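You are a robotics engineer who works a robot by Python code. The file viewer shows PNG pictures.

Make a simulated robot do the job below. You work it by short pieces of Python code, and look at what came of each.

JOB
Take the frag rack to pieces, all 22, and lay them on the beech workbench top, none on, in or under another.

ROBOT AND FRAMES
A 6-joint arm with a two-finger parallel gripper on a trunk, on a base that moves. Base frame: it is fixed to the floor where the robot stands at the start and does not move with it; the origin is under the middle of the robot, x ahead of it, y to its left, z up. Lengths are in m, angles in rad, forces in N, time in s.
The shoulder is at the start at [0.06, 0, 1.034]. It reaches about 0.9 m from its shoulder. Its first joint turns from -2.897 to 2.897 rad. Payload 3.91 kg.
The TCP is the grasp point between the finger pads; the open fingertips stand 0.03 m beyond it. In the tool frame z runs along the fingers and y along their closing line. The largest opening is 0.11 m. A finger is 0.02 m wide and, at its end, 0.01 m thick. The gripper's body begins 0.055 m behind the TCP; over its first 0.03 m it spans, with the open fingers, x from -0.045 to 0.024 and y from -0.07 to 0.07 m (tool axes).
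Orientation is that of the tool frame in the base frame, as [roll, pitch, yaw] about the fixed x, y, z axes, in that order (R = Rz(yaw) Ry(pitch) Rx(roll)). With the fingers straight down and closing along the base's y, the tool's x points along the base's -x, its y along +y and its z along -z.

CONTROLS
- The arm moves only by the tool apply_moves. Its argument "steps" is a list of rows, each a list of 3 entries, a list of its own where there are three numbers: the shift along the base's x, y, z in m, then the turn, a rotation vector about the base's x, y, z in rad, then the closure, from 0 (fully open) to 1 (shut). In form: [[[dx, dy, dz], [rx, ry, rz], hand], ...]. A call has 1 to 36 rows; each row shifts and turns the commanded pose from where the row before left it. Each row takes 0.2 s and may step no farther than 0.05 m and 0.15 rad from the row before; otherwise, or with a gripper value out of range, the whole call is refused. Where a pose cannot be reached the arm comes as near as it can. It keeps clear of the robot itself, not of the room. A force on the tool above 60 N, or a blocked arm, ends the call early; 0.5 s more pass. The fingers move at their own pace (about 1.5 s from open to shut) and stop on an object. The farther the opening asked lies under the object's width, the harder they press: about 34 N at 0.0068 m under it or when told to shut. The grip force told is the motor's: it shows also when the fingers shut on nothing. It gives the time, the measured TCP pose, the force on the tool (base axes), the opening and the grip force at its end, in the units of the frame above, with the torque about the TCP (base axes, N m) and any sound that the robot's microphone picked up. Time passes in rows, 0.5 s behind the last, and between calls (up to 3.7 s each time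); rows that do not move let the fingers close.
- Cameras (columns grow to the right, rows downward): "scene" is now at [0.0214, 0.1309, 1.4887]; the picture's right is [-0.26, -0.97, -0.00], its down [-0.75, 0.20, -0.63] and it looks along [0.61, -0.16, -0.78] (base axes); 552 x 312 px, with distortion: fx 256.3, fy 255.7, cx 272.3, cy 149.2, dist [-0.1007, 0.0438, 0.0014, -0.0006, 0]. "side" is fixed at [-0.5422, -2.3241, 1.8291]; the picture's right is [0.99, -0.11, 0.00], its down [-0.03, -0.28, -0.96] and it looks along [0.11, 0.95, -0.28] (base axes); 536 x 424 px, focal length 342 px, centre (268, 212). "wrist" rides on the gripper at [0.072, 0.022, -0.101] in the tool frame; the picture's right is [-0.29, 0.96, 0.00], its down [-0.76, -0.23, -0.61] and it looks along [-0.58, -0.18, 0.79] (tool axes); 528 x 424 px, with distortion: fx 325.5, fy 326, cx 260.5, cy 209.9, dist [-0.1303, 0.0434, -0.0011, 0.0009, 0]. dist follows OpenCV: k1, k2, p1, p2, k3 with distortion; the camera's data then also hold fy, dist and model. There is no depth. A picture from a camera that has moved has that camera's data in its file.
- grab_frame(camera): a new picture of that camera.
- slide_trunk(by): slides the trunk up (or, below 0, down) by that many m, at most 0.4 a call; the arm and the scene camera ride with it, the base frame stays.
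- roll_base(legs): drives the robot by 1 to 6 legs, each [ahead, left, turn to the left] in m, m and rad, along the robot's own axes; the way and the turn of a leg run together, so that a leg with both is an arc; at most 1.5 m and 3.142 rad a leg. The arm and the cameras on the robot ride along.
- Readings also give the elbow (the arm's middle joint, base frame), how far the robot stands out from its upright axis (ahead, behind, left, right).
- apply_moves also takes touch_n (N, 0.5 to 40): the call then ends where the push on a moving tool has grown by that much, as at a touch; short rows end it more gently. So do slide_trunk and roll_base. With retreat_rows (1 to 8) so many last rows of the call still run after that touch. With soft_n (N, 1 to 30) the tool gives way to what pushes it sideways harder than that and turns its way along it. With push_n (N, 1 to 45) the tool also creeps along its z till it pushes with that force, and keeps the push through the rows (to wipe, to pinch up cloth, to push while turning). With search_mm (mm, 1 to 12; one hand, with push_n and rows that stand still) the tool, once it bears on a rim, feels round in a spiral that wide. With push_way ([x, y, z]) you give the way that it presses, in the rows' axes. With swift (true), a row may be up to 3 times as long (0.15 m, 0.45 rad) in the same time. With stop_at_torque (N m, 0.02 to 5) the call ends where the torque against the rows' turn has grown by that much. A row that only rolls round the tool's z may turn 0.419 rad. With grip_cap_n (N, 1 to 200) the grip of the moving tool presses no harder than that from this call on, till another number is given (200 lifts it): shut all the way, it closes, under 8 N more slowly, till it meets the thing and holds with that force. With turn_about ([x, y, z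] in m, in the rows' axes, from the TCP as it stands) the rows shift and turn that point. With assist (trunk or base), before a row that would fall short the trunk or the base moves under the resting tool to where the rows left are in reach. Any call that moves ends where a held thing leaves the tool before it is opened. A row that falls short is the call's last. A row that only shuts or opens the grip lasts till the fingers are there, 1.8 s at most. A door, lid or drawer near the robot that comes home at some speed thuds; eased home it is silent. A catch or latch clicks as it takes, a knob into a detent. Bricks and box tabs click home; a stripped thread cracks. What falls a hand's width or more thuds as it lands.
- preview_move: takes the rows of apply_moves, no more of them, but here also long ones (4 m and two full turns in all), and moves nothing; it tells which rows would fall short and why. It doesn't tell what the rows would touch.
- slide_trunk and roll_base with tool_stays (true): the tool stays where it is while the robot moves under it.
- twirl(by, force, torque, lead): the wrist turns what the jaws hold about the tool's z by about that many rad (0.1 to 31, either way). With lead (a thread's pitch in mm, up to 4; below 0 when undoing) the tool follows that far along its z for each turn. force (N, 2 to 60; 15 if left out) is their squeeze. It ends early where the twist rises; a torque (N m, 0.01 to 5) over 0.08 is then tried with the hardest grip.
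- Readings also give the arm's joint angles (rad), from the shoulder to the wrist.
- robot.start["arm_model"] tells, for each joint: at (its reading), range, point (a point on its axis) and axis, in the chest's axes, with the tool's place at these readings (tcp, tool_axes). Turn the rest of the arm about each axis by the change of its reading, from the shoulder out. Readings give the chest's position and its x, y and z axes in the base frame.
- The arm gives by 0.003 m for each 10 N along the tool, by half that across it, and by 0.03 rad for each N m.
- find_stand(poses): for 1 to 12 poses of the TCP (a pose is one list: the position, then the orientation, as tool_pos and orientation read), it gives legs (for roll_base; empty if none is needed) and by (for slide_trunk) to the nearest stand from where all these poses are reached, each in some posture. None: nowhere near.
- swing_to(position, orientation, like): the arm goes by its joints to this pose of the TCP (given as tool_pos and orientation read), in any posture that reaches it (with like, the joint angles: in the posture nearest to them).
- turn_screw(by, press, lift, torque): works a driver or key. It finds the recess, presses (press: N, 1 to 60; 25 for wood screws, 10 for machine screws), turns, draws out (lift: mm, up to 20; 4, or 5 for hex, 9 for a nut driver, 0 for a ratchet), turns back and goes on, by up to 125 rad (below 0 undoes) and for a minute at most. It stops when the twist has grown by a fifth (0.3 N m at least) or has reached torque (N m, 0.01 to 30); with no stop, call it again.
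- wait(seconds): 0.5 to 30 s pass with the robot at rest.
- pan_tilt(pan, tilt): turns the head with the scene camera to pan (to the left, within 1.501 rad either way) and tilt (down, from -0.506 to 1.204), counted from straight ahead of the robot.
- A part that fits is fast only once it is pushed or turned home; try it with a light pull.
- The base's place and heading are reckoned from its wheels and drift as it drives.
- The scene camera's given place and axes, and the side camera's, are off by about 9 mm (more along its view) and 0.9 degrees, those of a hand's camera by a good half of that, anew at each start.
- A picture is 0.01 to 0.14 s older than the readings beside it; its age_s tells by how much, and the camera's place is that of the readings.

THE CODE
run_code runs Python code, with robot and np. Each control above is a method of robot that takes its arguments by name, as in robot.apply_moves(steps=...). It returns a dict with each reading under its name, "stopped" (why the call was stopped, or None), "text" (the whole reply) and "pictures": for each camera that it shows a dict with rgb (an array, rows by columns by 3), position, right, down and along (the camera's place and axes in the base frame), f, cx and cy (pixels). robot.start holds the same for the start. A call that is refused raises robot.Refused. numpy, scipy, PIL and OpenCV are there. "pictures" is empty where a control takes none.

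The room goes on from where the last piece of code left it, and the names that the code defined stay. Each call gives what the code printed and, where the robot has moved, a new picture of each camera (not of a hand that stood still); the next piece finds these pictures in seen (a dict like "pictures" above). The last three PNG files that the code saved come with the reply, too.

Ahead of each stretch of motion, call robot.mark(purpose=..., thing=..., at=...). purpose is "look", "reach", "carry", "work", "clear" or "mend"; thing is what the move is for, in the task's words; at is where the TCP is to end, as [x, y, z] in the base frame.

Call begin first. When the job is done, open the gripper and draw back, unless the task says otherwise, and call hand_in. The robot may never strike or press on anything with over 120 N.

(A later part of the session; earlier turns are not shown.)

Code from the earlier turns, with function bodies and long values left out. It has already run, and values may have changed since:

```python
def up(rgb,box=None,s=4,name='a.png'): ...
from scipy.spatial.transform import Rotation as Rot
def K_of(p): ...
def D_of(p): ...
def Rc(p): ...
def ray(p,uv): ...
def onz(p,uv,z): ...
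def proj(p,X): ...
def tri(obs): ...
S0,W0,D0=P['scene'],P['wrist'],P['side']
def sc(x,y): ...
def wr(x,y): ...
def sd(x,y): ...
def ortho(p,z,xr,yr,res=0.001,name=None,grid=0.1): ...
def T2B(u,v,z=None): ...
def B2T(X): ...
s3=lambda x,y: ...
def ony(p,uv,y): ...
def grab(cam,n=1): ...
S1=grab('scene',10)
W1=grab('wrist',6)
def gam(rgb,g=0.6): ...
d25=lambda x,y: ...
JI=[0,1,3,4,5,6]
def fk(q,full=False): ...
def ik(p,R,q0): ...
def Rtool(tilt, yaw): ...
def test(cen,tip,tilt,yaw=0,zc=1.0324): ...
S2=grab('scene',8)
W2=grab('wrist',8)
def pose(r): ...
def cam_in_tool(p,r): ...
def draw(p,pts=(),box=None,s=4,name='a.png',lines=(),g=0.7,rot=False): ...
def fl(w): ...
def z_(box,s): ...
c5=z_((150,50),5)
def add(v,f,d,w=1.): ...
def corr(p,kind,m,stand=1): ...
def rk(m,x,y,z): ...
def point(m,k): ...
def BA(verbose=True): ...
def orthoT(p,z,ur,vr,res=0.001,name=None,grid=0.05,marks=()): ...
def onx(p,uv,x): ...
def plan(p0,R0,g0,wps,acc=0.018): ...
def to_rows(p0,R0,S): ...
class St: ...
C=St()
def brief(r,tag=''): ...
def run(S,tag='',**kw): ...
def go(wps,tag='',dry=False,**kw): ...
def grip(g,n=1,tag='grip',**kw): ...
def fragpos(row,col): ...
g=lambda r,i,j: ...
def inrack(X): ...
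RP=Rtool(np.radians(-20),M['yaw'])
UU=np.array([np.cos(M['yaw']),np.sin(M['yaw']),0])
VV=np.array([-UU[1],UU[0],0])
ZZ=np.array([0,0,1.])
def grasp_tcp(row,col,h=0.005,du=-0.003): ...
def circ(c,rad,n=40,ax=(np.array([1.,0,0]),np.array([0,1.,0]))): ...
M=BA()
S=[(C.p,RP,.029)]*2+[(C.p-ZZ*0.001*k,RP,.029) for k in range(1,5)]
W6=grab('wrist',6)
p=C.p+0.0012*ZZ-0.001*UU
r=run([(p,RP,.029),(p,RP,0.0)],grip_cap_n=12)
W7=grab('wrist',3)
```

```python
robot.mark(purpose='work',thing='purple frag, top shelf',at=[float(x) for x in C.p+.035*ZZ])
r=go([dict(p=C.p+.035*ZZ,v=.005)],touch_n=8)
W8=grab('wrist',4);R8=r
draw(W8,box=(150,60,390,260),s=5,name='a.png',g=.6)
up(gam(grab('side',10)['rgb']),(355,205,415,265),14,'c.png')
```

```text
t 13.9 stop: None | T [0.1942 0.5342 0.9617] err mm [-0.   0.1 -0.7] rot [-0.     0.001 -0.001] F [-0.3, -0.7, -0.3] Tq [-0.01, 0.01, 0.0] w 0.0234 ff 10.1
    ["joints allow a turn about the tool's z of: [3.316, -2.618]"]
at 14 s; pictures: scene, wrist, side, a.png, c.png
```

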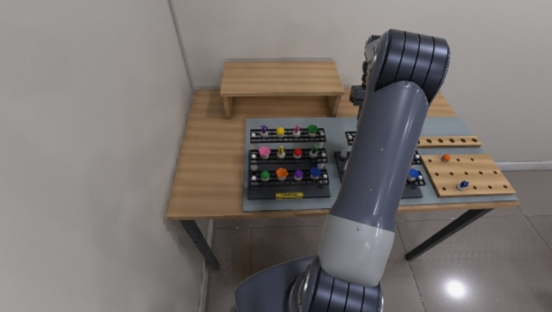

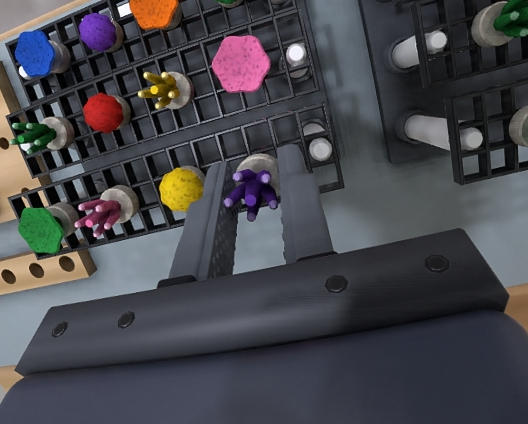

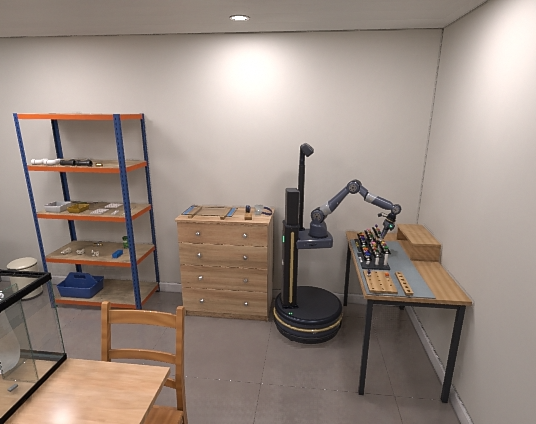

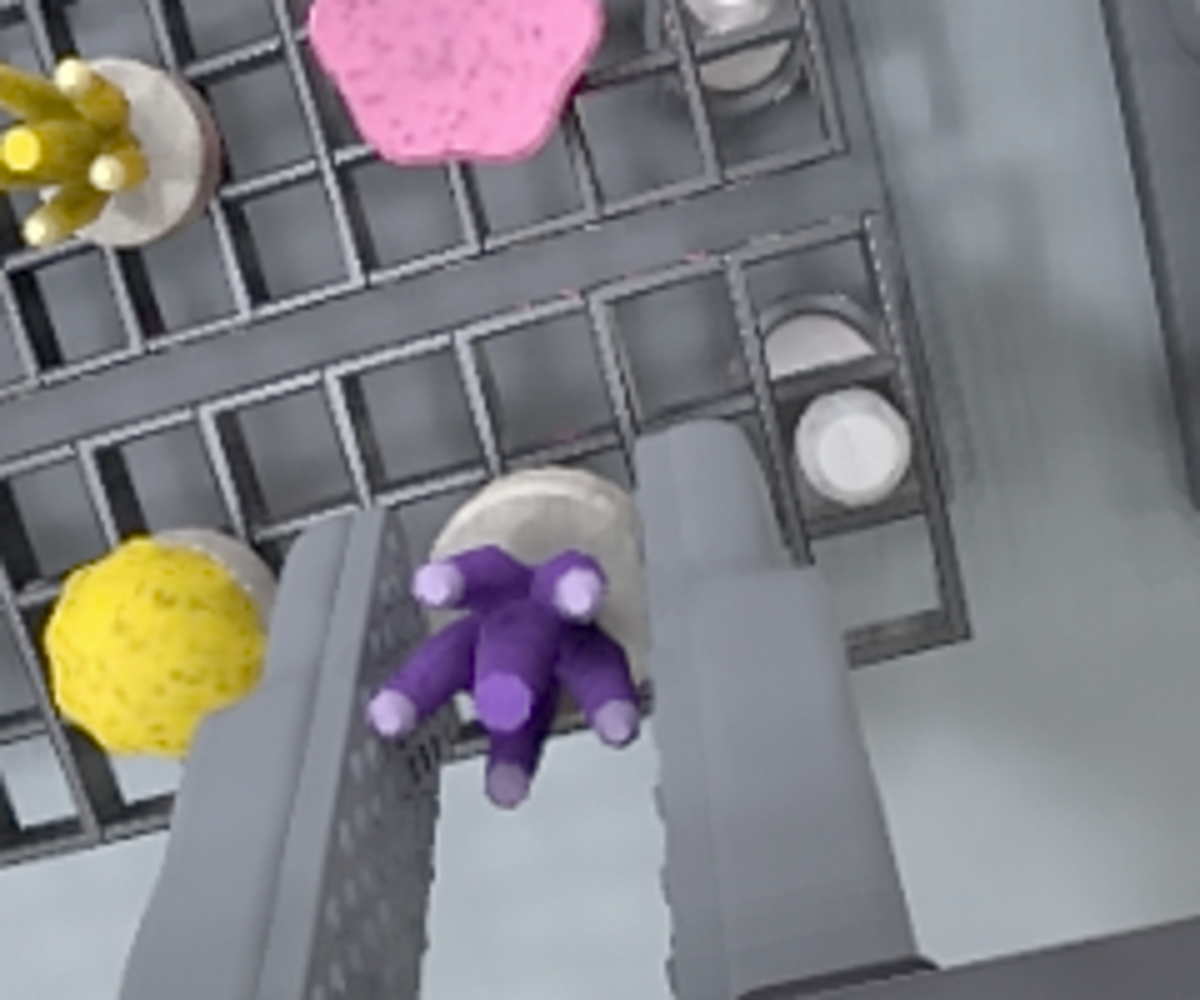

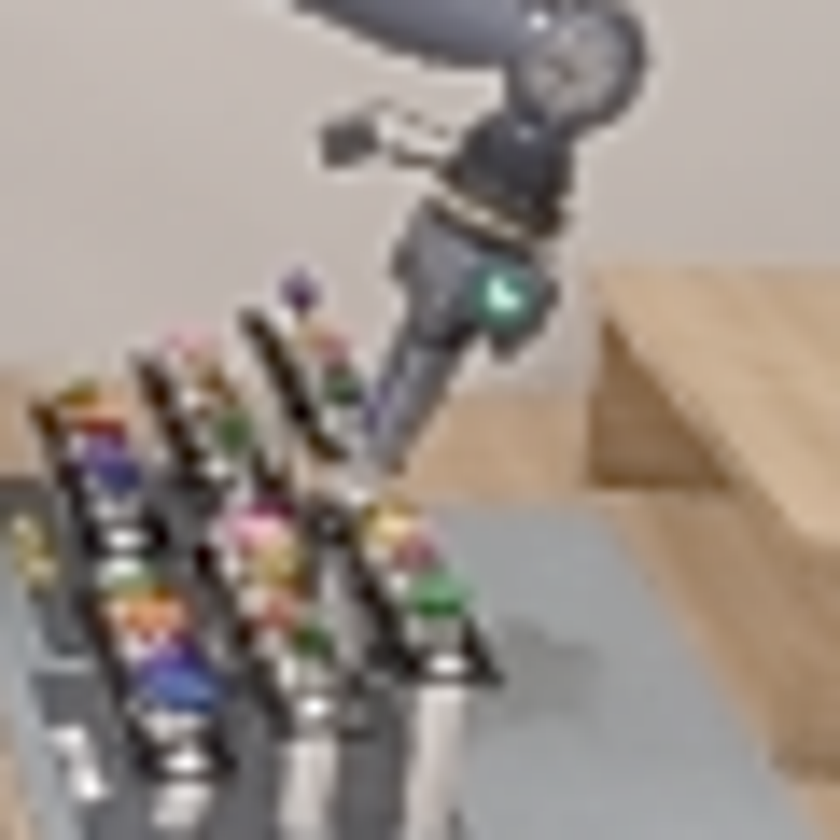

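```python
S2c=corr(S2,'s',M);S1c=corr(S1,'s',M,0);W2c=corr(W2,'w',M);W1c=corr(W1,'w',M,0)
ZT=0.765
pts={n:onz(S2c,c5(*uv),ZT) for n,uv in dict(fl=(84,830),bl=(226,200),matfl=(465,802),matbl=(481,343),legL=(385,343),legR=(925,336),back=(1300,193),matback=(1300,339),front=(1000,811),s_fl=(489,748),s_fr=(898,737)).items()}
pts.update({n:onz(S1c,s3(*uv),ZT) for n,uv in dict(fl1=(288,605),br1=(1163,247),matbr1=(1200,327),legR1=(828,326)).items()})
pts['fr_w']=onz(W1c,wr(264,207),ZT);pts['matfr_w']=onz(W1c,wr(266,226),ZT)
for n,X in pts.items(): print(n,B2T(X))
X,e=tri([(S2c,c5(352,215)),(S1c,s3(470,262))]);print('riser FL',B2T(X),e)
def RQ(tilt=40,dyaw=0): return Rtool(np.radians(tilt),M['yaw']+np.radians(dyaw))
def place_tcp(u,v,R,z):
    # frag's disc at (u,v)
    f=R[:,2].copy();f[2]=0;f/=np.linalg.norm(f)
    p=T2B(u,v,z)-0.030*f; return p
CH=np.array(C.r['chest position']);HD=-0.0032
def joints(S,q=None):
    q=np.array(C.r['joint angles']) if q is None else q;out=[]
    Rz=Rot.from_euler('z',-HD).as_matrix()
    for p,R,g_ in S:
        q,e=ik(Rz@(p-CH),Rz@R,q);out.append(np.r_[q[JI],e])
    return np.array(out)
for u,v,dy in [(0.36,0.955,-5),(0.36,1.02,0),(0.36,1.085,10),(0.12,0.955,-5),(0.12,1.02,0),(0.12,1.085,10)]:
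    R=RQ(40,dy);print(u,v,joints([(place_tcp(u,v,R,.803),R,0)],np.array([-.7,1.2,0,1,-.8,.7,1.2]))[0].round(2))
R=RQ(40,0);pl=place_tcp(0.36,1.02,R,0.803)
wp=[dict(p=C.p+.07*ZZ+.01*VV,b=.05),dict(p=T2B(0.27,0.97,1.03),R=RQ(28,0),b=.08),dict(p=pl+.06*ZZ-.015*UU,R=R)]
S=go(wp,dry=True);print(joints(S).round(2));print(np.array([B2T(s[0]+.03*s[1][:,2]) for s in S]).round(3))
```

```text
fl [-0.0058  1.1374  0.765 ]
bl [0.6003 1.1439 0.765 ]
matfl [0.008  0.9067 0.765 ]
matbl [0.4072 0.9077 0.765 ]
legL [0.4096 0.985  0.765 ]
legR [0.4074 0.5466 0.765 ]
back [0.5978 0.1449 0.765 ]
matback [0.4004 0.2247 0.765 ]
front [-0.01    0.5794  0.765 ]
s_fl [0.0445 0.8928 0.765 ]
s_fr [0.0435 0.6341 0.765 ]
fl1 [-0.0023  1.1339  0.765 ]
br1 [ 0.5987 -0.004   0.765 ]
matbr1 [0.4086 0.0048 0.765 ]
legR1 [0.4158 0.5414 0.765 ]
fr_w [-0.0025 -0.0065  0.765 ]
matfr_w [ 0.0074 -0.0085  0.765 ]
riser FL [0.3992 0.9913 0.9015] [array([-0. ,  0.4]), array([ 0. , -0.4])]
0.36 0.955 [-0.24  1.12  1.24 -1.15  0.38  1.58  0.  ]
0.36 1.02 [-0.32  1.17  1.13 -1.02  0.41  1.42  0.  ]
0.36 1.085 [-0.38  1.21  1.02 -0.84  0.37  1.14  0.  ]
0.12 0.955 [-0.58  0.88  1.95 -1.86  0.55  2.67  0.  ]
0.12 1.02 [-0.67  0.91  1.83 -1.7   0.54  2.5   0.  ]
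0.12 1.085 [-0.72  0.94  1.72 -1.69  0.47  2.36  0.  ]
17 every row is in reach
[[ 0.57  0.86  1.01 -0.12  1.6  -0.33  0.  ]
 [ 0.56  0.82  0.98 -0.11  1.66 -0.32  0.  ]
 [ 0.51  0.75  1.02 -0.08  1.65 -0.27  0.  ]
 [ 0.43  0.69  1.1  -0.04  1.55 -0.2   0.  ]
 [ 0.35  0.64  1.17 -0.01  1.44 -0.12  0.  ]
 [ 0.27  0.61  1.22 -0.    1.34 -0.03  0.  ]
 [ 0.18  0.58  1.26 -0.    1.23  0.06  0.  ]
 [ 0.08  0.57  1.29 -0.02  1.14  0.16  0.  ]
 [-0.01  0.57  1.29 -0.07  1.04  0.27  0.  ]
 [-0.1   0.59  1.29 -0.13  0.96  0.39  0.  ]
 [-0.19  0.62  1.27 -0.22  0.88  0.53  0.  ]
 [-0.26  0.69  1.26 -0.33  0.77  0.68  0.  ]
 [-0.3   0.78  1.26 -0.47  0.65  0.84  0.  ]
 [-0.31  0.87  1.26 -0.61  0.55  1.    0.  ]
 [-0.33  0.95  1.24 -0.76  0.5   1.16  0.  ]
 [-0.34  1.    1.22 -0.86  0.47  1.26  0.  ]
 [-0.34  1.02  1.21 -0.91  0.46  1.31  0.  ]]
[[0.184 0.536 0.947]
 [0.185 0.543 0.977]
 [0.192 0.577 1.002]
 [0.202 0.621 1.003]
 [0.213 0.666 1.002]
 [0.223 0.71  1.001]
 [0.234 0.754 1.001]
 [0.244 0.798 1.001]
 [0.254 0.843 1.002]
 [0.265 0.887 1.002]
 [0.276 0.93  0.997]
 [0.29  0.967 0.975]
 [0.304 0.989 0.94 ]
 [0.316 1.002 0.899]
 [0.326 1.011 0.868]
 [0.332 1.017 0.848]
 [0.334 1.02  0.84 ]]
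at 14 s; pictures: scene, wrist, side
```

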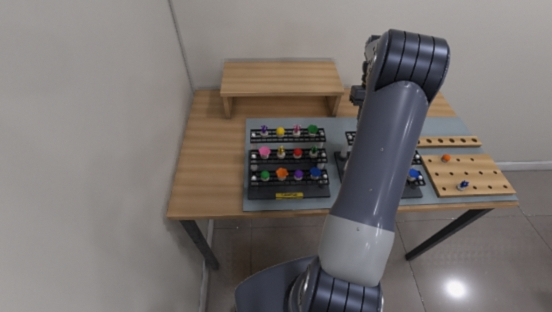

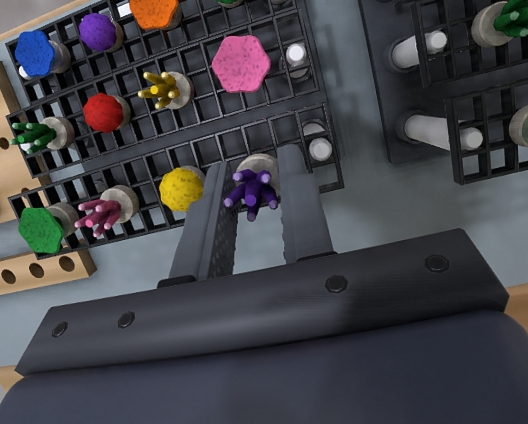

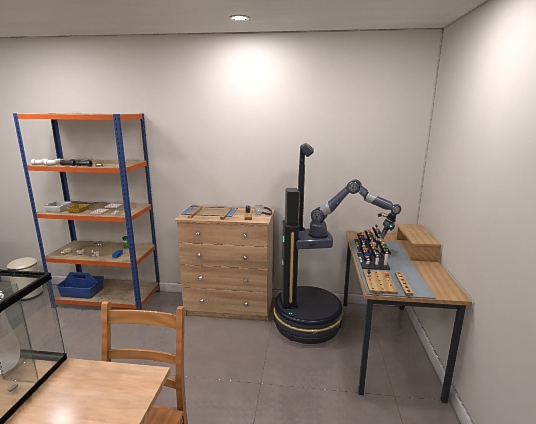

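```python
robot.mark(purpose='carry',thing='purple frag',at=[float(x) for x in pl])
r=go(wp)
W9=grab('wrist',4);R9=r;S9=grab('scene',6)
W9c=corr(W9,'w',M)
L=[[T2B(u,v,ZT) for u,v in zip(np.linspace(*a_,20),np.linspace(*b_,20))] for a_,b_ in [((.28,.407),(.907,.907)),((.407,.407),(.8,.907)),((.3,.6),(1.14,1.14)),((.6,.6),(.9,1.14))]]
draw(W9c,lines=L,pts=[T2B(.36,1.02,ZT)],s=2.5,name='a.png',rot=True)
up(S9['rgb'],(160,70,300,220),7,'b.png')
```

```text
t 18.5 stop: None | T [0.3126 1.0188 0.8631] err mm [-2.6 -0.6  0.1] rot [-0.002 -0.    -0.005] F [0.3, -0.6, -1.0] Tq [0.01, 0.01, 0.01] w 0.0234 ff 10.4
    ["joints allow a turn about the tool's z of: [1.571, -4.189]"]
at 19 s; pictures: scene, wrist, side, a.png, b.png
```

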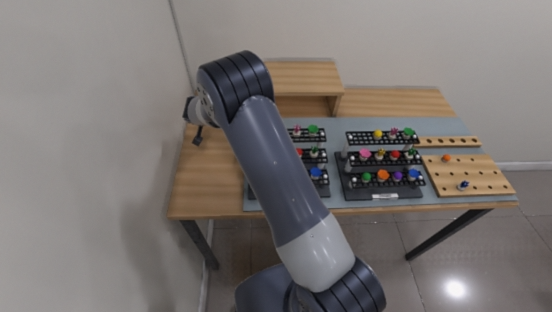

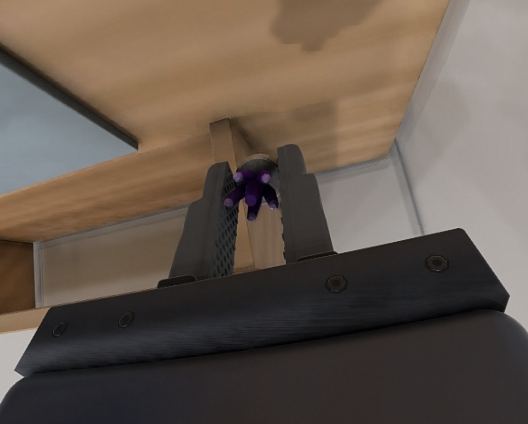

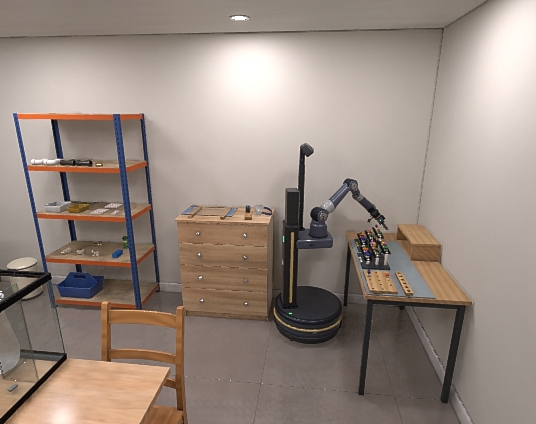

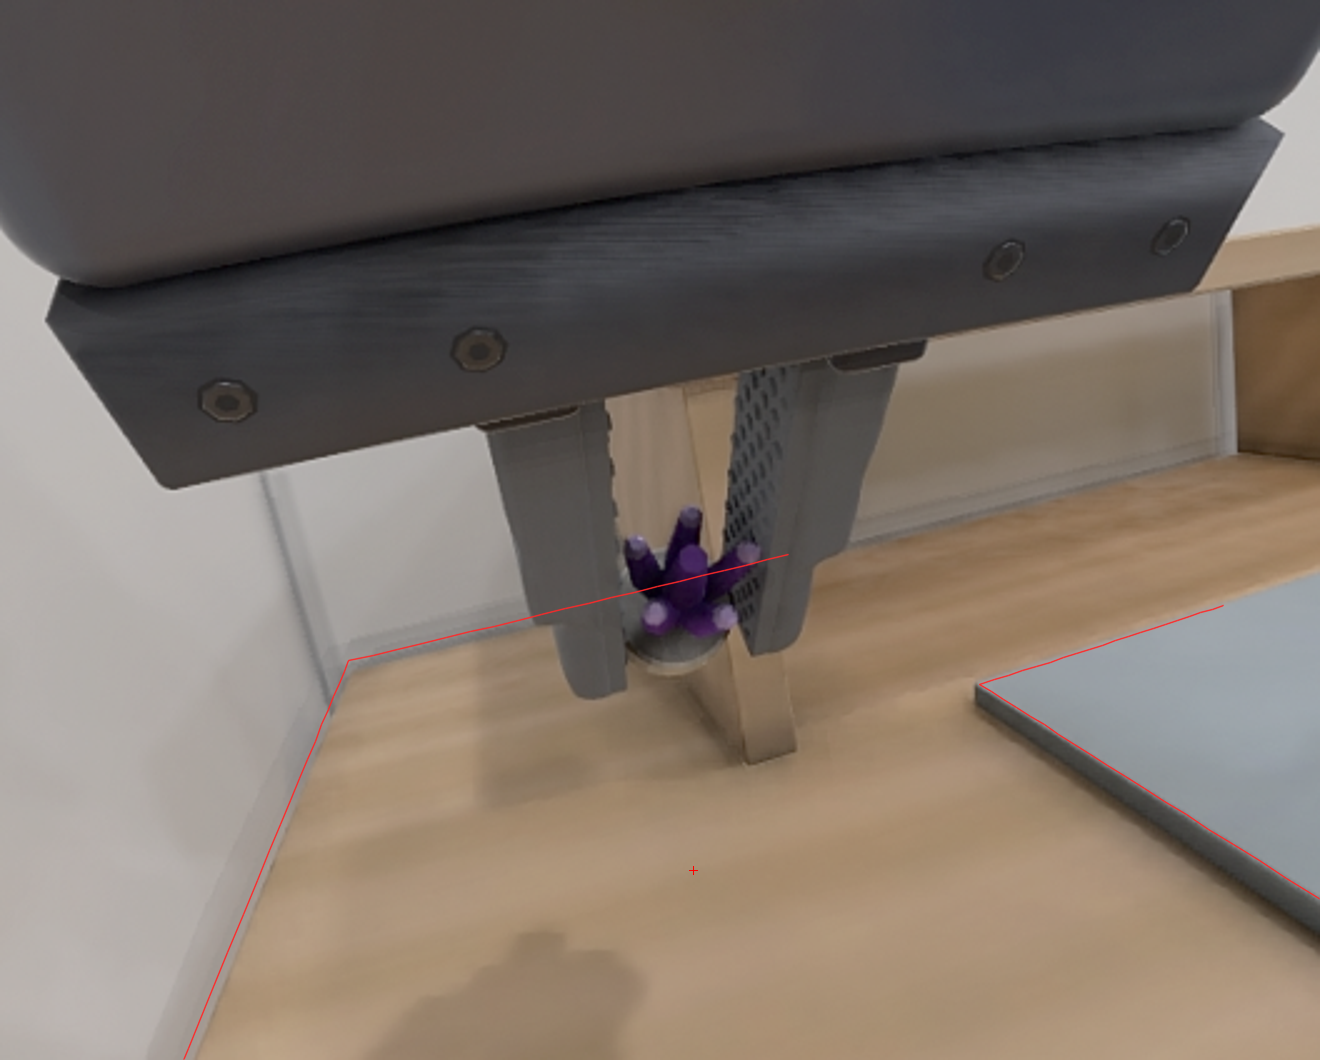

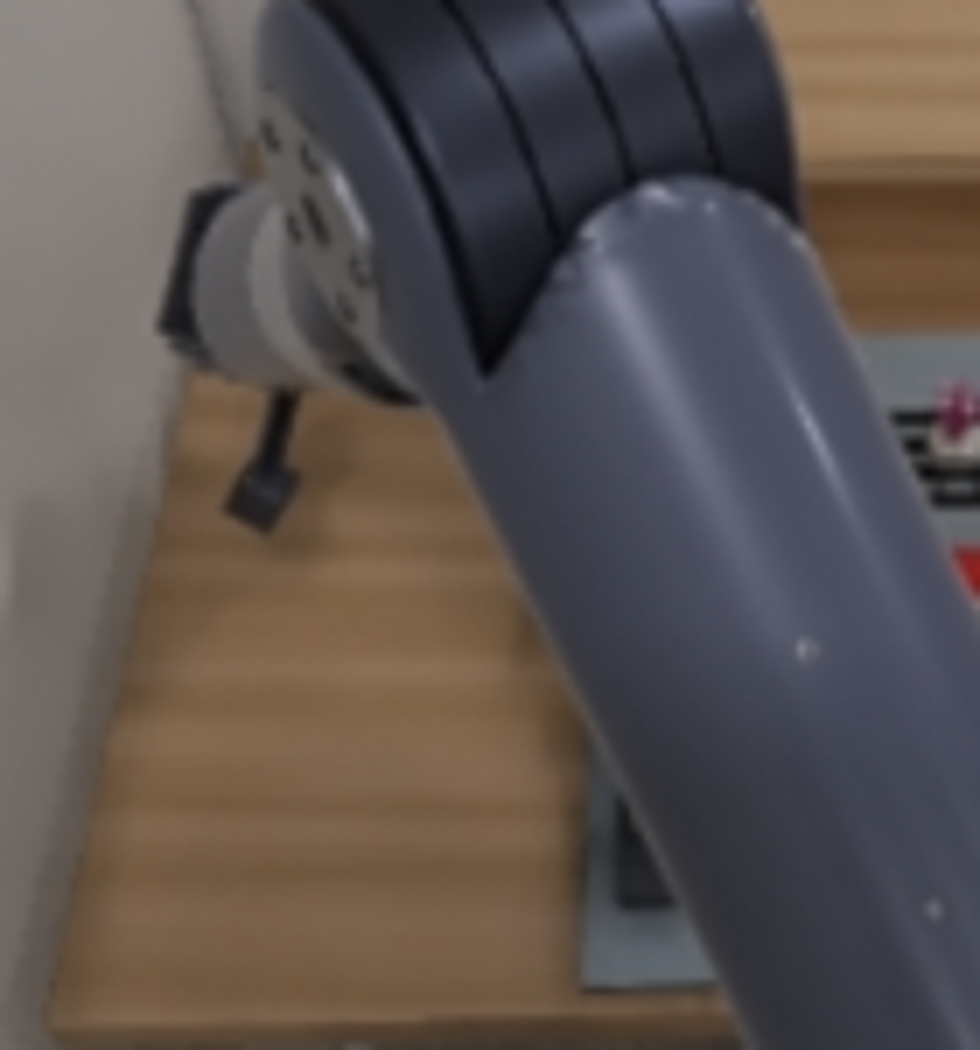

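```python
R=RQ(40,0);pl=place_tcp(0.36,1.02,R,0.797)
r=go([dict(p=pl+.016*ZZ,v=.02)])
S=[(C.p-ZZ*0.002*k,R,0.) for k in range(1,13)]
r=run(S,touch_n=2)
W10=grab('wrist',4);R10=r
draw(W10,box=(130,40,400,260),s=5,name='a.png',g=.6,rot=True)
```

```text
t 19.7 stop: None | T [0.3298 1.0192 0.8126] err mm [-0.4 -0.7 -0.4] rot [-0.     0.    -0.007] F [-0.6, 0.4, -1.0] Tq [0.03, 0.01, 0.02] w 0.0234 ff 10.1
    ["joints allow a turn about the tool's z of: [1.571, -4.363]"]
 t 22.5 stop: stopped in row 12: the force on the tool changed by as much as was asked; the commanded pose now lies on the row's line, as far along as the tool got | T [0.3288 1.0196 0.7925] err mm [-1.3 -0.1  3.5] rot [-0.003  0.001 -0.006] F [0.6, -0.1, -1.0] Tq [0.0, 0.01, 0.01] w 0.0234 ff 10.3
    ["joints allow a turn about the tool's z of: [1.571, -4.363]", "stopped in row 12: the force on the tool changed by as much as was asked; the commanded pose now lies on the row's line, as far along as the tool got"]
at 23 s; pictures: scene, wrist, side, a.png
```

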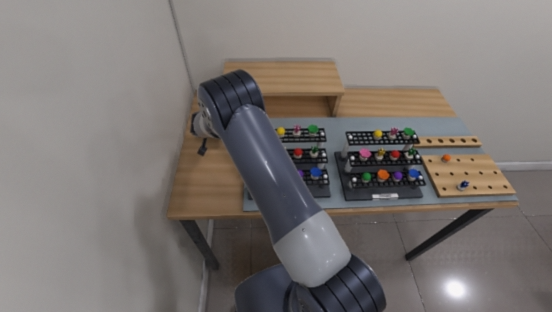

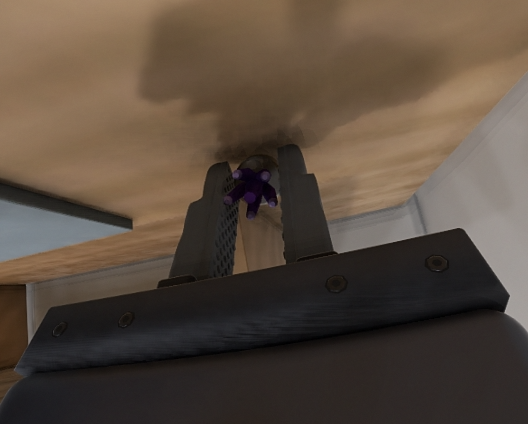

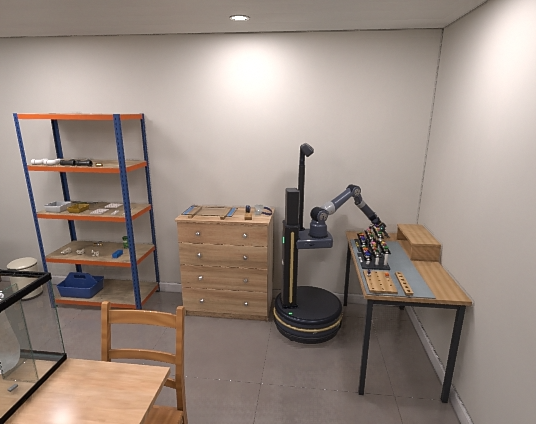

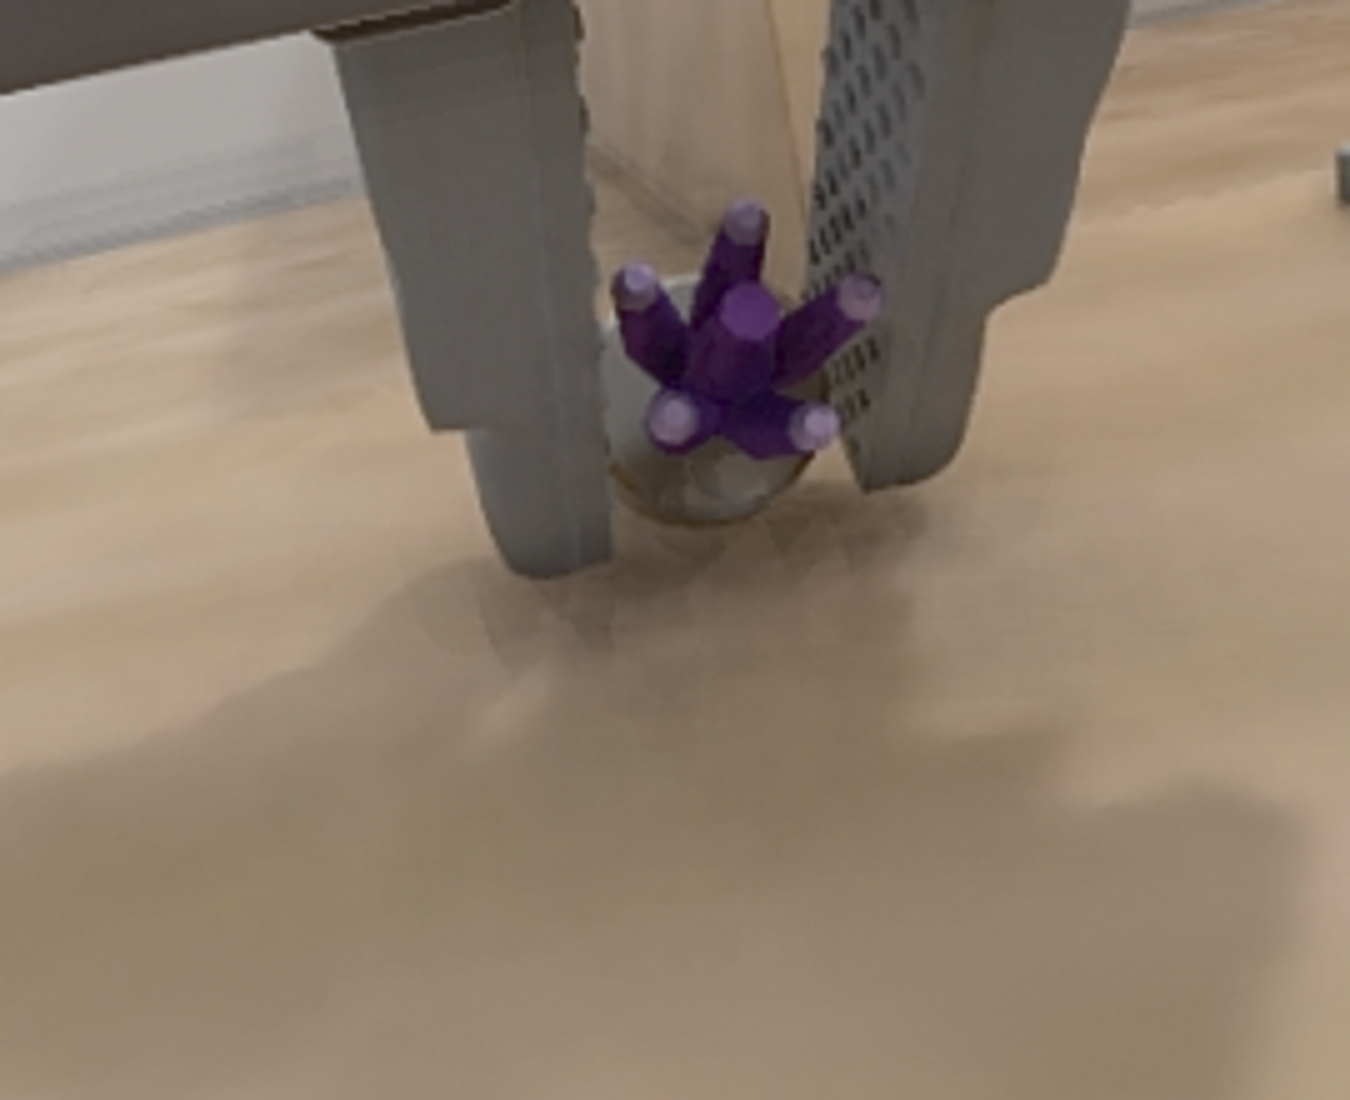

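```python
C.R=R
robot.mark(purpose='clear',thing='purple frag',at=[float(x) for x in C.p-.05*R[:,2]+.02*ZZ])
r=run([(C.p,R,.027),(C.p,R,.031),(C.p,R,.034)])
W11=grab('wrist',4);R11=r
draw(W11,box=(130,40,400,260),s=5,name='a.png',g=.6,rot=True)
```

```text
t 23.3 stop: None | T [0.329  1.0194 0.7924] err mm [ 0.2 -0.2 -0.1] rot [-0.005  0.005 -0.005] F [-1.0, 0.5, -0.3] Tq [-0.02, 0.0, 0.0] w 0.0333 ff 0.1
    ['mean force: [0.02, -0.12, 0.19]', "joints allow a turn about the tool's z of: [1.571, -4.363]"]
at 23 s; pictures: scene, wrist, side, a.png
```

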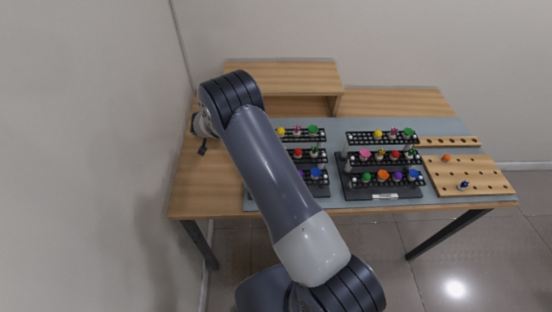

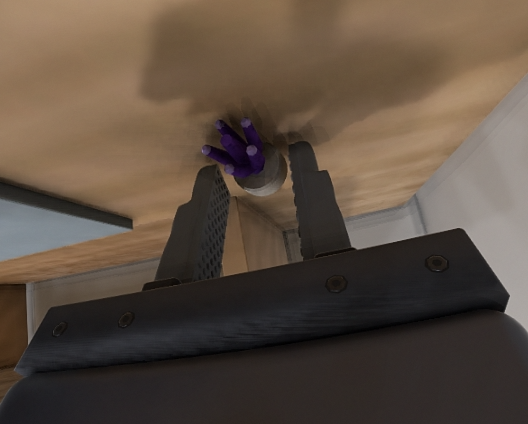

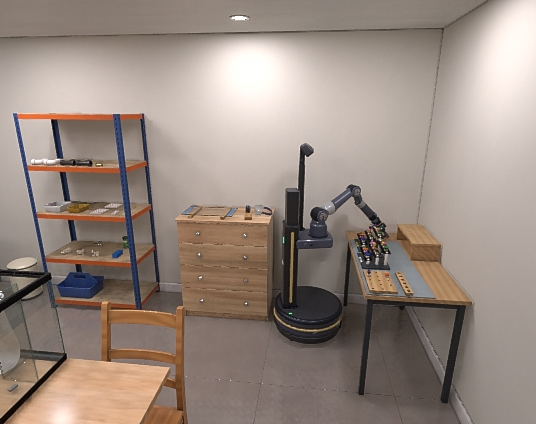

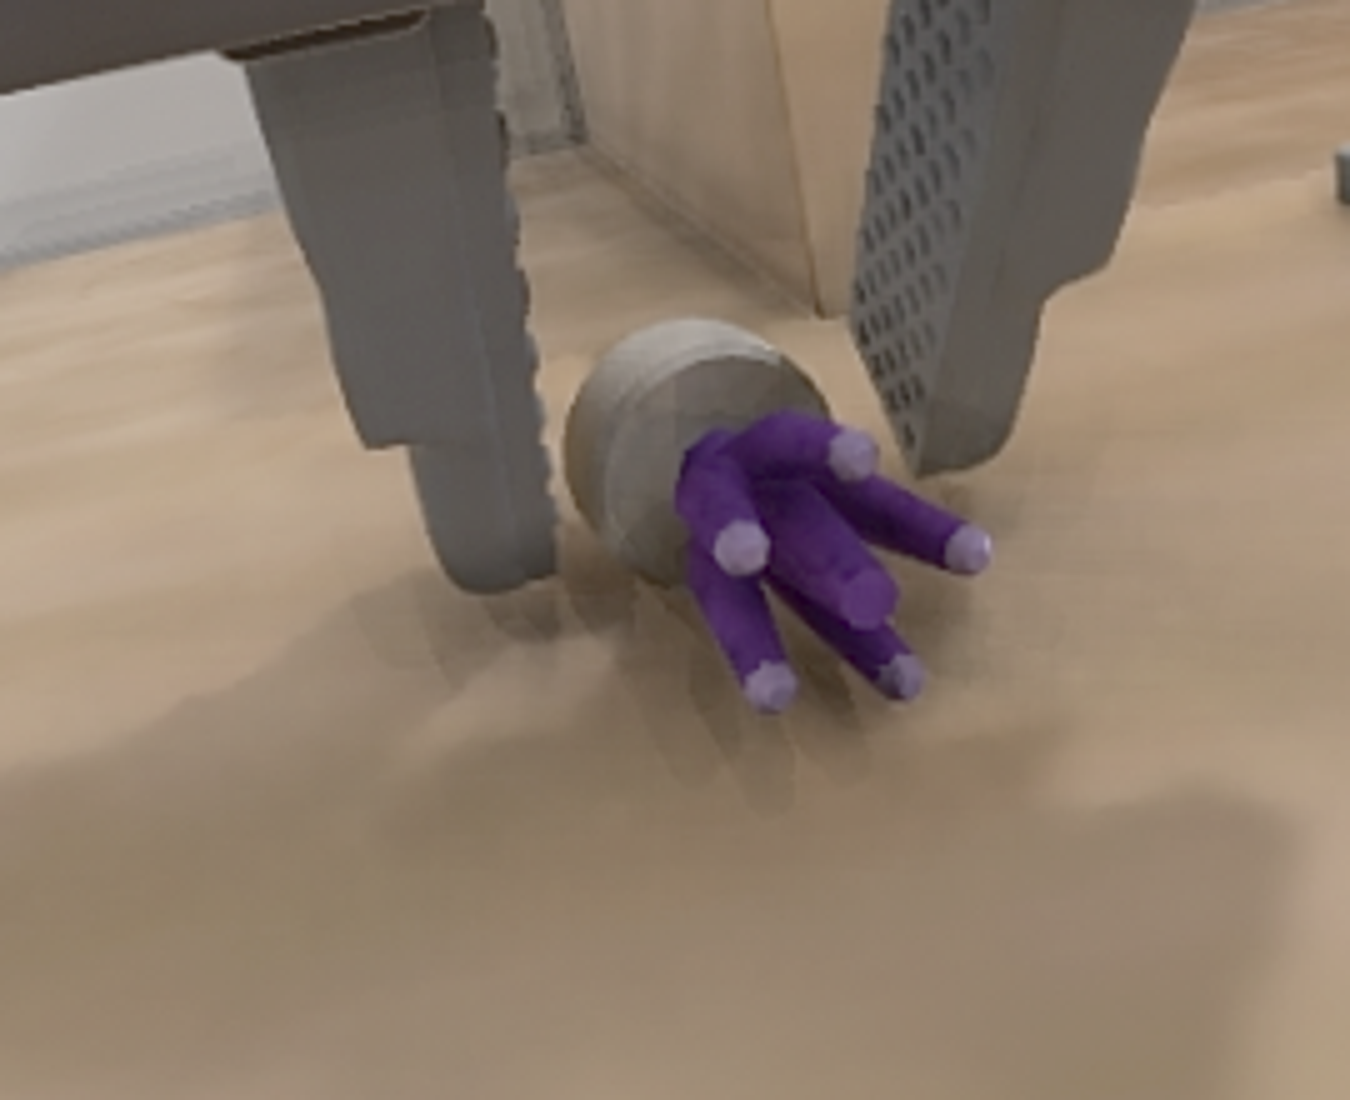

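```python
r=go([dict(p=C.p+.06*ZZ-.012*UU,v=.03)])
W12=grab('wrist',2);R12=r
W12c=corr(W12,'w',M)
draw(W12c,s=2.5,name='a.png',rot=True,g=.6)
```

```text
t 24.6 stop: None | T [0.3164 1.0177 0.8538] err mm [-0.8 -1.7  1.3] rot [-0.002  0.002 -0.001] F [-0.7, -0.2, 0.0] Tq [0.0, 0.03, 0.03] w 0.0333 ff 0.0
    ["joints allow a turn about the tool's z of: [1.571, -4.363]"]
at 25 s; pictures: scene, wrist, side, a.png
```

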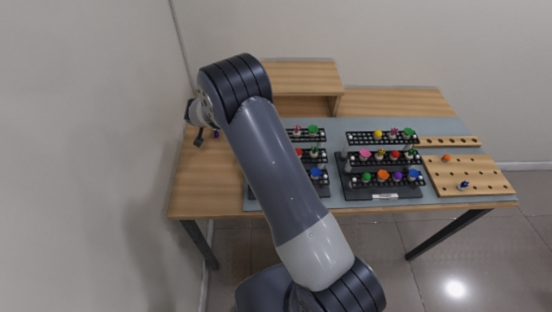

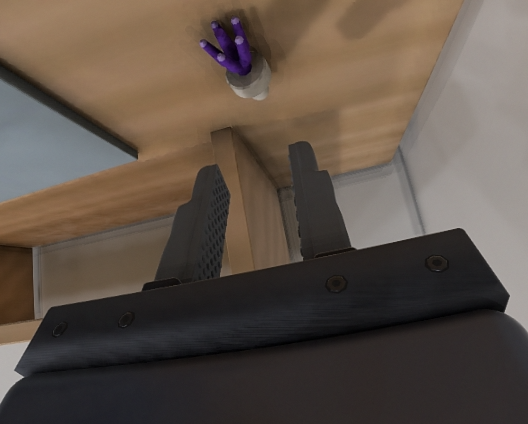

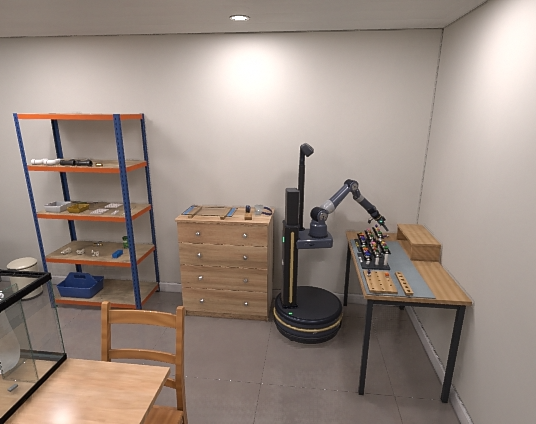

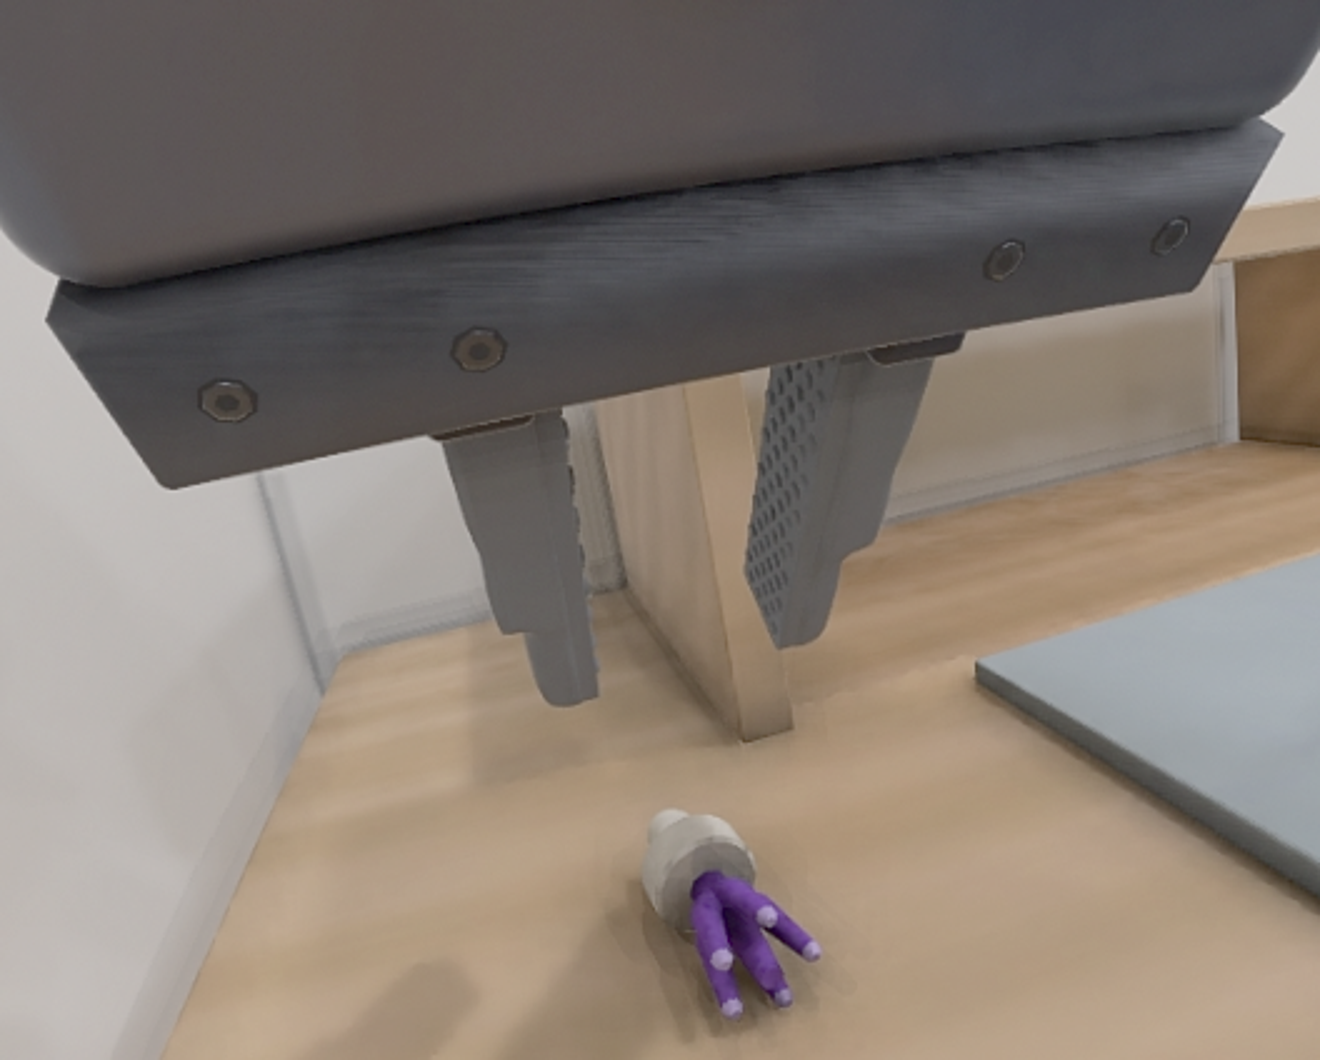

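```python
def zr(box,s): return lambda x,y:(box[2]-x/s-.5,box[3]-y/s-.5)
f11=zr((130,40,400,260),5);f12=zr((0,0,528,424),2.5)
W11c=corr(W11,'w',M)
for n,a_,b_ in [('tipA',(742,548),(722,958)),('tipB',(770,688),(730,1008)),('tipC',(967,549),(811,950)),('leg',(820,316),(742,741))]:
    X,e=tri([(W11c,f11(*a_)),(W12c,f12(*b_))]);print(n,B2T(X),e)
X,e=tri([(W11c,(133,218)),(W12c,f12(976,662)),(W9c,f12(976,682))]);print('mat corner top',B2T(X),e)
X,e=tri([(W11c,(133,229)),(W12c,f12(976,682)),(W9c,f12(976,702))]);print('?',B2T(X),e)
X,e=tri([(W12c,f12(976,662)),(W9c,f12(976,682)),(S2c,c5(481,343))]);print('mat corner top',B2T(X),e)
print('stem tip',B2T(onz(W12c,f12(668,812),0.778)),'disc',B2T(onz(W12c,f12(703,880),0.772)))
for z in (0.757,0.76,0.765):
    print(z,'corner',B2T(onz(W12c,f12(340,657),z)),'edge',B2T(onz(W12c,f12(168,1050),z)),B2T(onz(W11c,(414,196),z)),'mat',B2T(onz(W12c,f12(976,682),z)),B2T(onz(W12c,f12(1318,910),z)),B2T(onz(W11c,(133,218),z)))
# wall corner: vertical line seen from wrist and from scene
def vline(obs):
    A=[];b=[]
    for p,uv in obs:
        d=ray(p,uv)[0][:2];n=np.array([-d[1],d[0]]);n/=np.linalg.norm(n);A.append(n);b.append(n@p['position'][:2])
    return B2T(np.linalg.lstsq(np.array(A),np.array(b),rcond=None)[0])
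print('wall corner',vline([(W12c,f12(262,475)),(W12c,f12(322,690)),(S1c,s3(320,5)),(S1c,s3(430,250))]))
print('wall corner',vline([(W12c,f12(262,475)),(W12c,f12(322,690)),(D0,d25(1107,72)),(D0,d25(1043,555))]))
```

```text
tipA [0.3123 1.024  0.7736] [array([-1.6,  0.2]), array([ 1.3, -0.2])]
tipB [0.3113 1.0243 0.7624] [array([-1. ,  0.1]), array([ 0.8, -0.1])]
tipC [0.3125 1.0067 0.7685] [array([-1.5,  0. ]), array([1.2, 0. ])]
leg [0.4182 0.9876 0.757 ] [array([-0.6,  0. ]), array([ 0.5, -0. ])]
mat corner top [0.4433 0.8865 0.7464] [array([-1.1,  0.1]), array([ 0.8, -0.7]), array([0.2, 0.7])]
? [0.3873 0.9218 0.7714] [array([-2.2, -0.1]), array([1.2, 0.3]), array([ 0.7, -0.1])]
mat corner top [0.4071 0.908  0.7662] [array([-0.1, -0.5]), array([-0.6, -0.2]), array([-0.1, -0.2])]
stem tip [0.3577 1.0224 0.778 ] disc [0.3377 1.0203 0.772 ]
0.757 corner [0.6089 1.1435 0.757 ] edge [0.3502 1.1424 0.757 ] [0.5694 1.1467 0.757 ] mat [0.4115 0.9058 0.757 ] [0.2869 0.9087 0.757 ] [0.4108 0.9089 0.757 ]
0.76 corner [0.5991 1.1412 0.76  ] edge [0.3465 1.14   0.76  ] [0.5528 1.142  0.76  ] mat [0.4063 0.9091 0.76  ] [0.2846 0.9118 0.76  ] [0.4013 0.915  0.76  ]
0.765 corner [0.5826 1.1372 0.765 ] edge [0.3402 1.1361 0.765 ] [0.5252 1.1343 0.765 ] mat [0.3976 0.9144 0.765 ] [0.2808 0.9171 0.765 ] [0.3857 0.9253 0.765 ]
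wall corner [0.6142 1.158 ]
wall corner [0.6175 1.1589]
at 25 s; pictures: none, as the robot has not moved
```

```python
ZW=0.758
def box_pts(x,y,z,n=(3,7,4)):
    return np.array([[a_,b_,c_] for a_ in np.linspace(*x,n[0]) for b_ in np.linspace(*y,n[1]) for c_ in np.linspace(*z,n[2])])
HAND=np.r_[box_pts((-.045,.024),(-.07,.07),(-.055,-.115),(5,9,4)),box_pts((.058,.094),(.004,.04),(-.098,-.135),(3,3,3)),
  np.array([[.05*np.cos(t),.05*np.sin(t),z] for t in np.linspace(0,6.28,13)[:-1] for z in(-.13,-.17,-.21,-.25)])]
def fing_pts(g_): return np.concatenate([np.r_[box_pts((-.01,.01),(s*g_/2,s*(g_/2+.01)),(.03,.003),(3,2,4)),box_pts((-.01,.01),(s*g_/2,s*(g_/2+.014)),(0,-.055),(3,2,5))] for s in(-1,1)])
BOX={'sample_base':((.044,.234),(.634,.894),(0,.778)),'riser':((.395,.61),(.535,1.0),(0,.905)),'wallL':((-2,1),(1.158,2),(0,3)),'wallB':((.615,2),(-2,2),(0,3))}
for i in range(3):
    u=.084+.06*i;BOX['sample_sh%d'%i]=((u-.027,u+.027),(.646,.882),(0,.832+.03*i));BOX['sample_co%d'%i]=((u-.017,u+.017),(.672,.856),(0,.872+.03*i))
for i in range(3):
    a_=B2T(point(M,('peg',i,1)));b_=B2T(point(M,('peg',i,-1)));u=(a_[0]+b_[0])/2
    BOX['sh%d'%i]=((u-.026,u+.026),(b_[1]-.01,a_[1]+.01),(0,a_[2]))
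    for j in range(4):
        f_=B2T(fragpos(i,j));BOX['f%d%d'%(i,j)]=((f_[0]-.015,f_[0]+.015),(f_[1]-.015,f_[1]+.015),(0,f_[2]+.04))
del BOX['f20']
def clear(S,held=None,skip=(),p0=None):
    out={};prev=(C.p,C.R,C.g) if p0 is None else p0
    SS=[]
    for s in S:
        SS+=[((prev[0]+s[0])/2,s[1],s[2]),s];prev=s
    for p,R,g_ in SS:
        pts=np.r_[HAND,fing_pts(max(g_,.024))]
        if held is not None: pts=np.r_[pts,held]
        X=B2T(pts@R.T+p)
        for k,b_ in BOX.items():
            if k in skip: continue
            b_=np.array(b_);d=np.linalg.norm(np.maximum(0,np.maximum(b_[:,0]-X,X-b_[:,1])),axis=1).min()
            out[k]=min(out.get(k,9),d)
    o=sorted(out.items(),key=lambda x:x[1])[:5];print('rows',len(S),'clear mm',[(k,int(d*1000)) for k,d in o]);return o[0][1]
KIND={(2,0):'branch',(2,1):'ball',(2,2):'branch',(2,3):'plate',(1,0):'plate',(1,1):'branch',(1,2):'ball',(1,3):'branch',(0,0):'ball',(0,1):'plate',(0,2):'ball',(0,3):'plate'}
COL={(2,0):'purple',(2,1):'yellow',(2,2):'pink',(2,3):'green',(1,0):'pink',(1,1):'yellow',(1,2):'red',(1,3):'green',(0,0):'green',(0,1):'orange',(0,2):'purple',(0,3):'blue'}
def fname(k): return '%s %s frag'%(COL[k],KIND[k])
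def gpose(k): return grasp_tcp(*k,h=0.0100+(0.003 if KIND[k]=='plate' else 0),du=-0.004)
def reach(k,from_table=True,dry=False,off=np.zeros(3)):
    t=gpose(k)+off;g_=0.044 if KIND[k]=='plate' else 0.034
    cu=B2T(C.p);tu=B2T(t);zt=1.005 if max(cu[0],tu[0])>0.14 else 0.985
    wp=[]
    if from_table: wp.append(dict(p=C.p+.035*ZZ,v=.025,b=.02))
    wp+=[dict(p=T2B(cu[0]-.02,max(min(cu[1],1.0)-.01,.955),zt),R=RQ(30,0),g=g_,b=.08),dict(p=np.r_[t[:2],zt]+.0*UU,R=RP,b=.05),dict(p=t+.03*ZZ,v=.03,b=.01),dict(p=t,v=.012)]
    S=plan(C.p,C.R,C.g,wp);c=clear(S,skip=('f%d%d'%k,'sh%d'%k[0]))
    if dry: return S
    assert c>0.003
    robot.mark(purpose='reach',thing=fname(k),at=[float(x) for x in t])
    return run(S,'reach')
print(gpose((2,0)),fragpos(2,0))
S=reach((2,1),False,dry=True);print(np.array([B2T(s[0]+.03*s[1][:,2]) for s in S]).round(3))
r=reach((2,1),False)
Wx=grab('wrist',2);k=(2,1)
draw(corr(Wx,'w',M),pts=[point(M,('grid',rw,i,j)) for rw in (1,2) for i in range(-7,8) for j in(-1.5,-.5,.5,1.5)],lines=[circ(fragpos(*k)+.008*ZZ,.012)],box=(130,60,400,260),s=4,name='a.png')
```

```text
[ 0.5708 -0.0668  0.9277] [ 0.5647 -0.0654  0.8895]
rows 20 clear mm [('f22', 4), ('f11', 31), ('f10', 32), ('f12', 32), ('sample_co2', 43)]
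[[0.334 1.017 0.841]
 [0.33  1.012 0.869]
 [0.323 1.003 0.91 ]
 [0.314 0.985 0.948]
 [0.303 0.951 0.972]
 [0.292 0.909 0.977]
 [0.281 0.866 0.976]
 [0.27  0.823 0.976]
 [0.259 0.78  0.975]
 [0.248 0.737 0.975]
 [0.237 0.694 0.975]
 [0.226 0.651 0.975]
 [0.215 0.608 0.975]
 [0.204 0.565 0.976]
 [0.193 0.523 0.976]
 [0.185 0.488 0.965]
 [0.184 0.484 0.937]
 [0.184 0.484 0.92 ]
 [0.184 0.484 0.908]
 [0.184 0.484 0.899]]
rows 20 clear mm [('f22', 4), ('f11', 31), ('f10', 32), ('f12', 32), ('sample_co2', 43)]
reach t 29.7 stop: None | T [0.1924 0.4823 0.9288] err mm [-1.6 -0.9  1.1] rot [ 0.003  0.    -0.   ] F [-0.1, -0.4, -0.2] Tq [0.01, 0.02, -0.01] w 0.0333 ff 0.0
    ["joints allow a turn about the tool's z of: [3.316, -2.618]"]
at 30 s; pictures: scene, wrist, side, a.png
```

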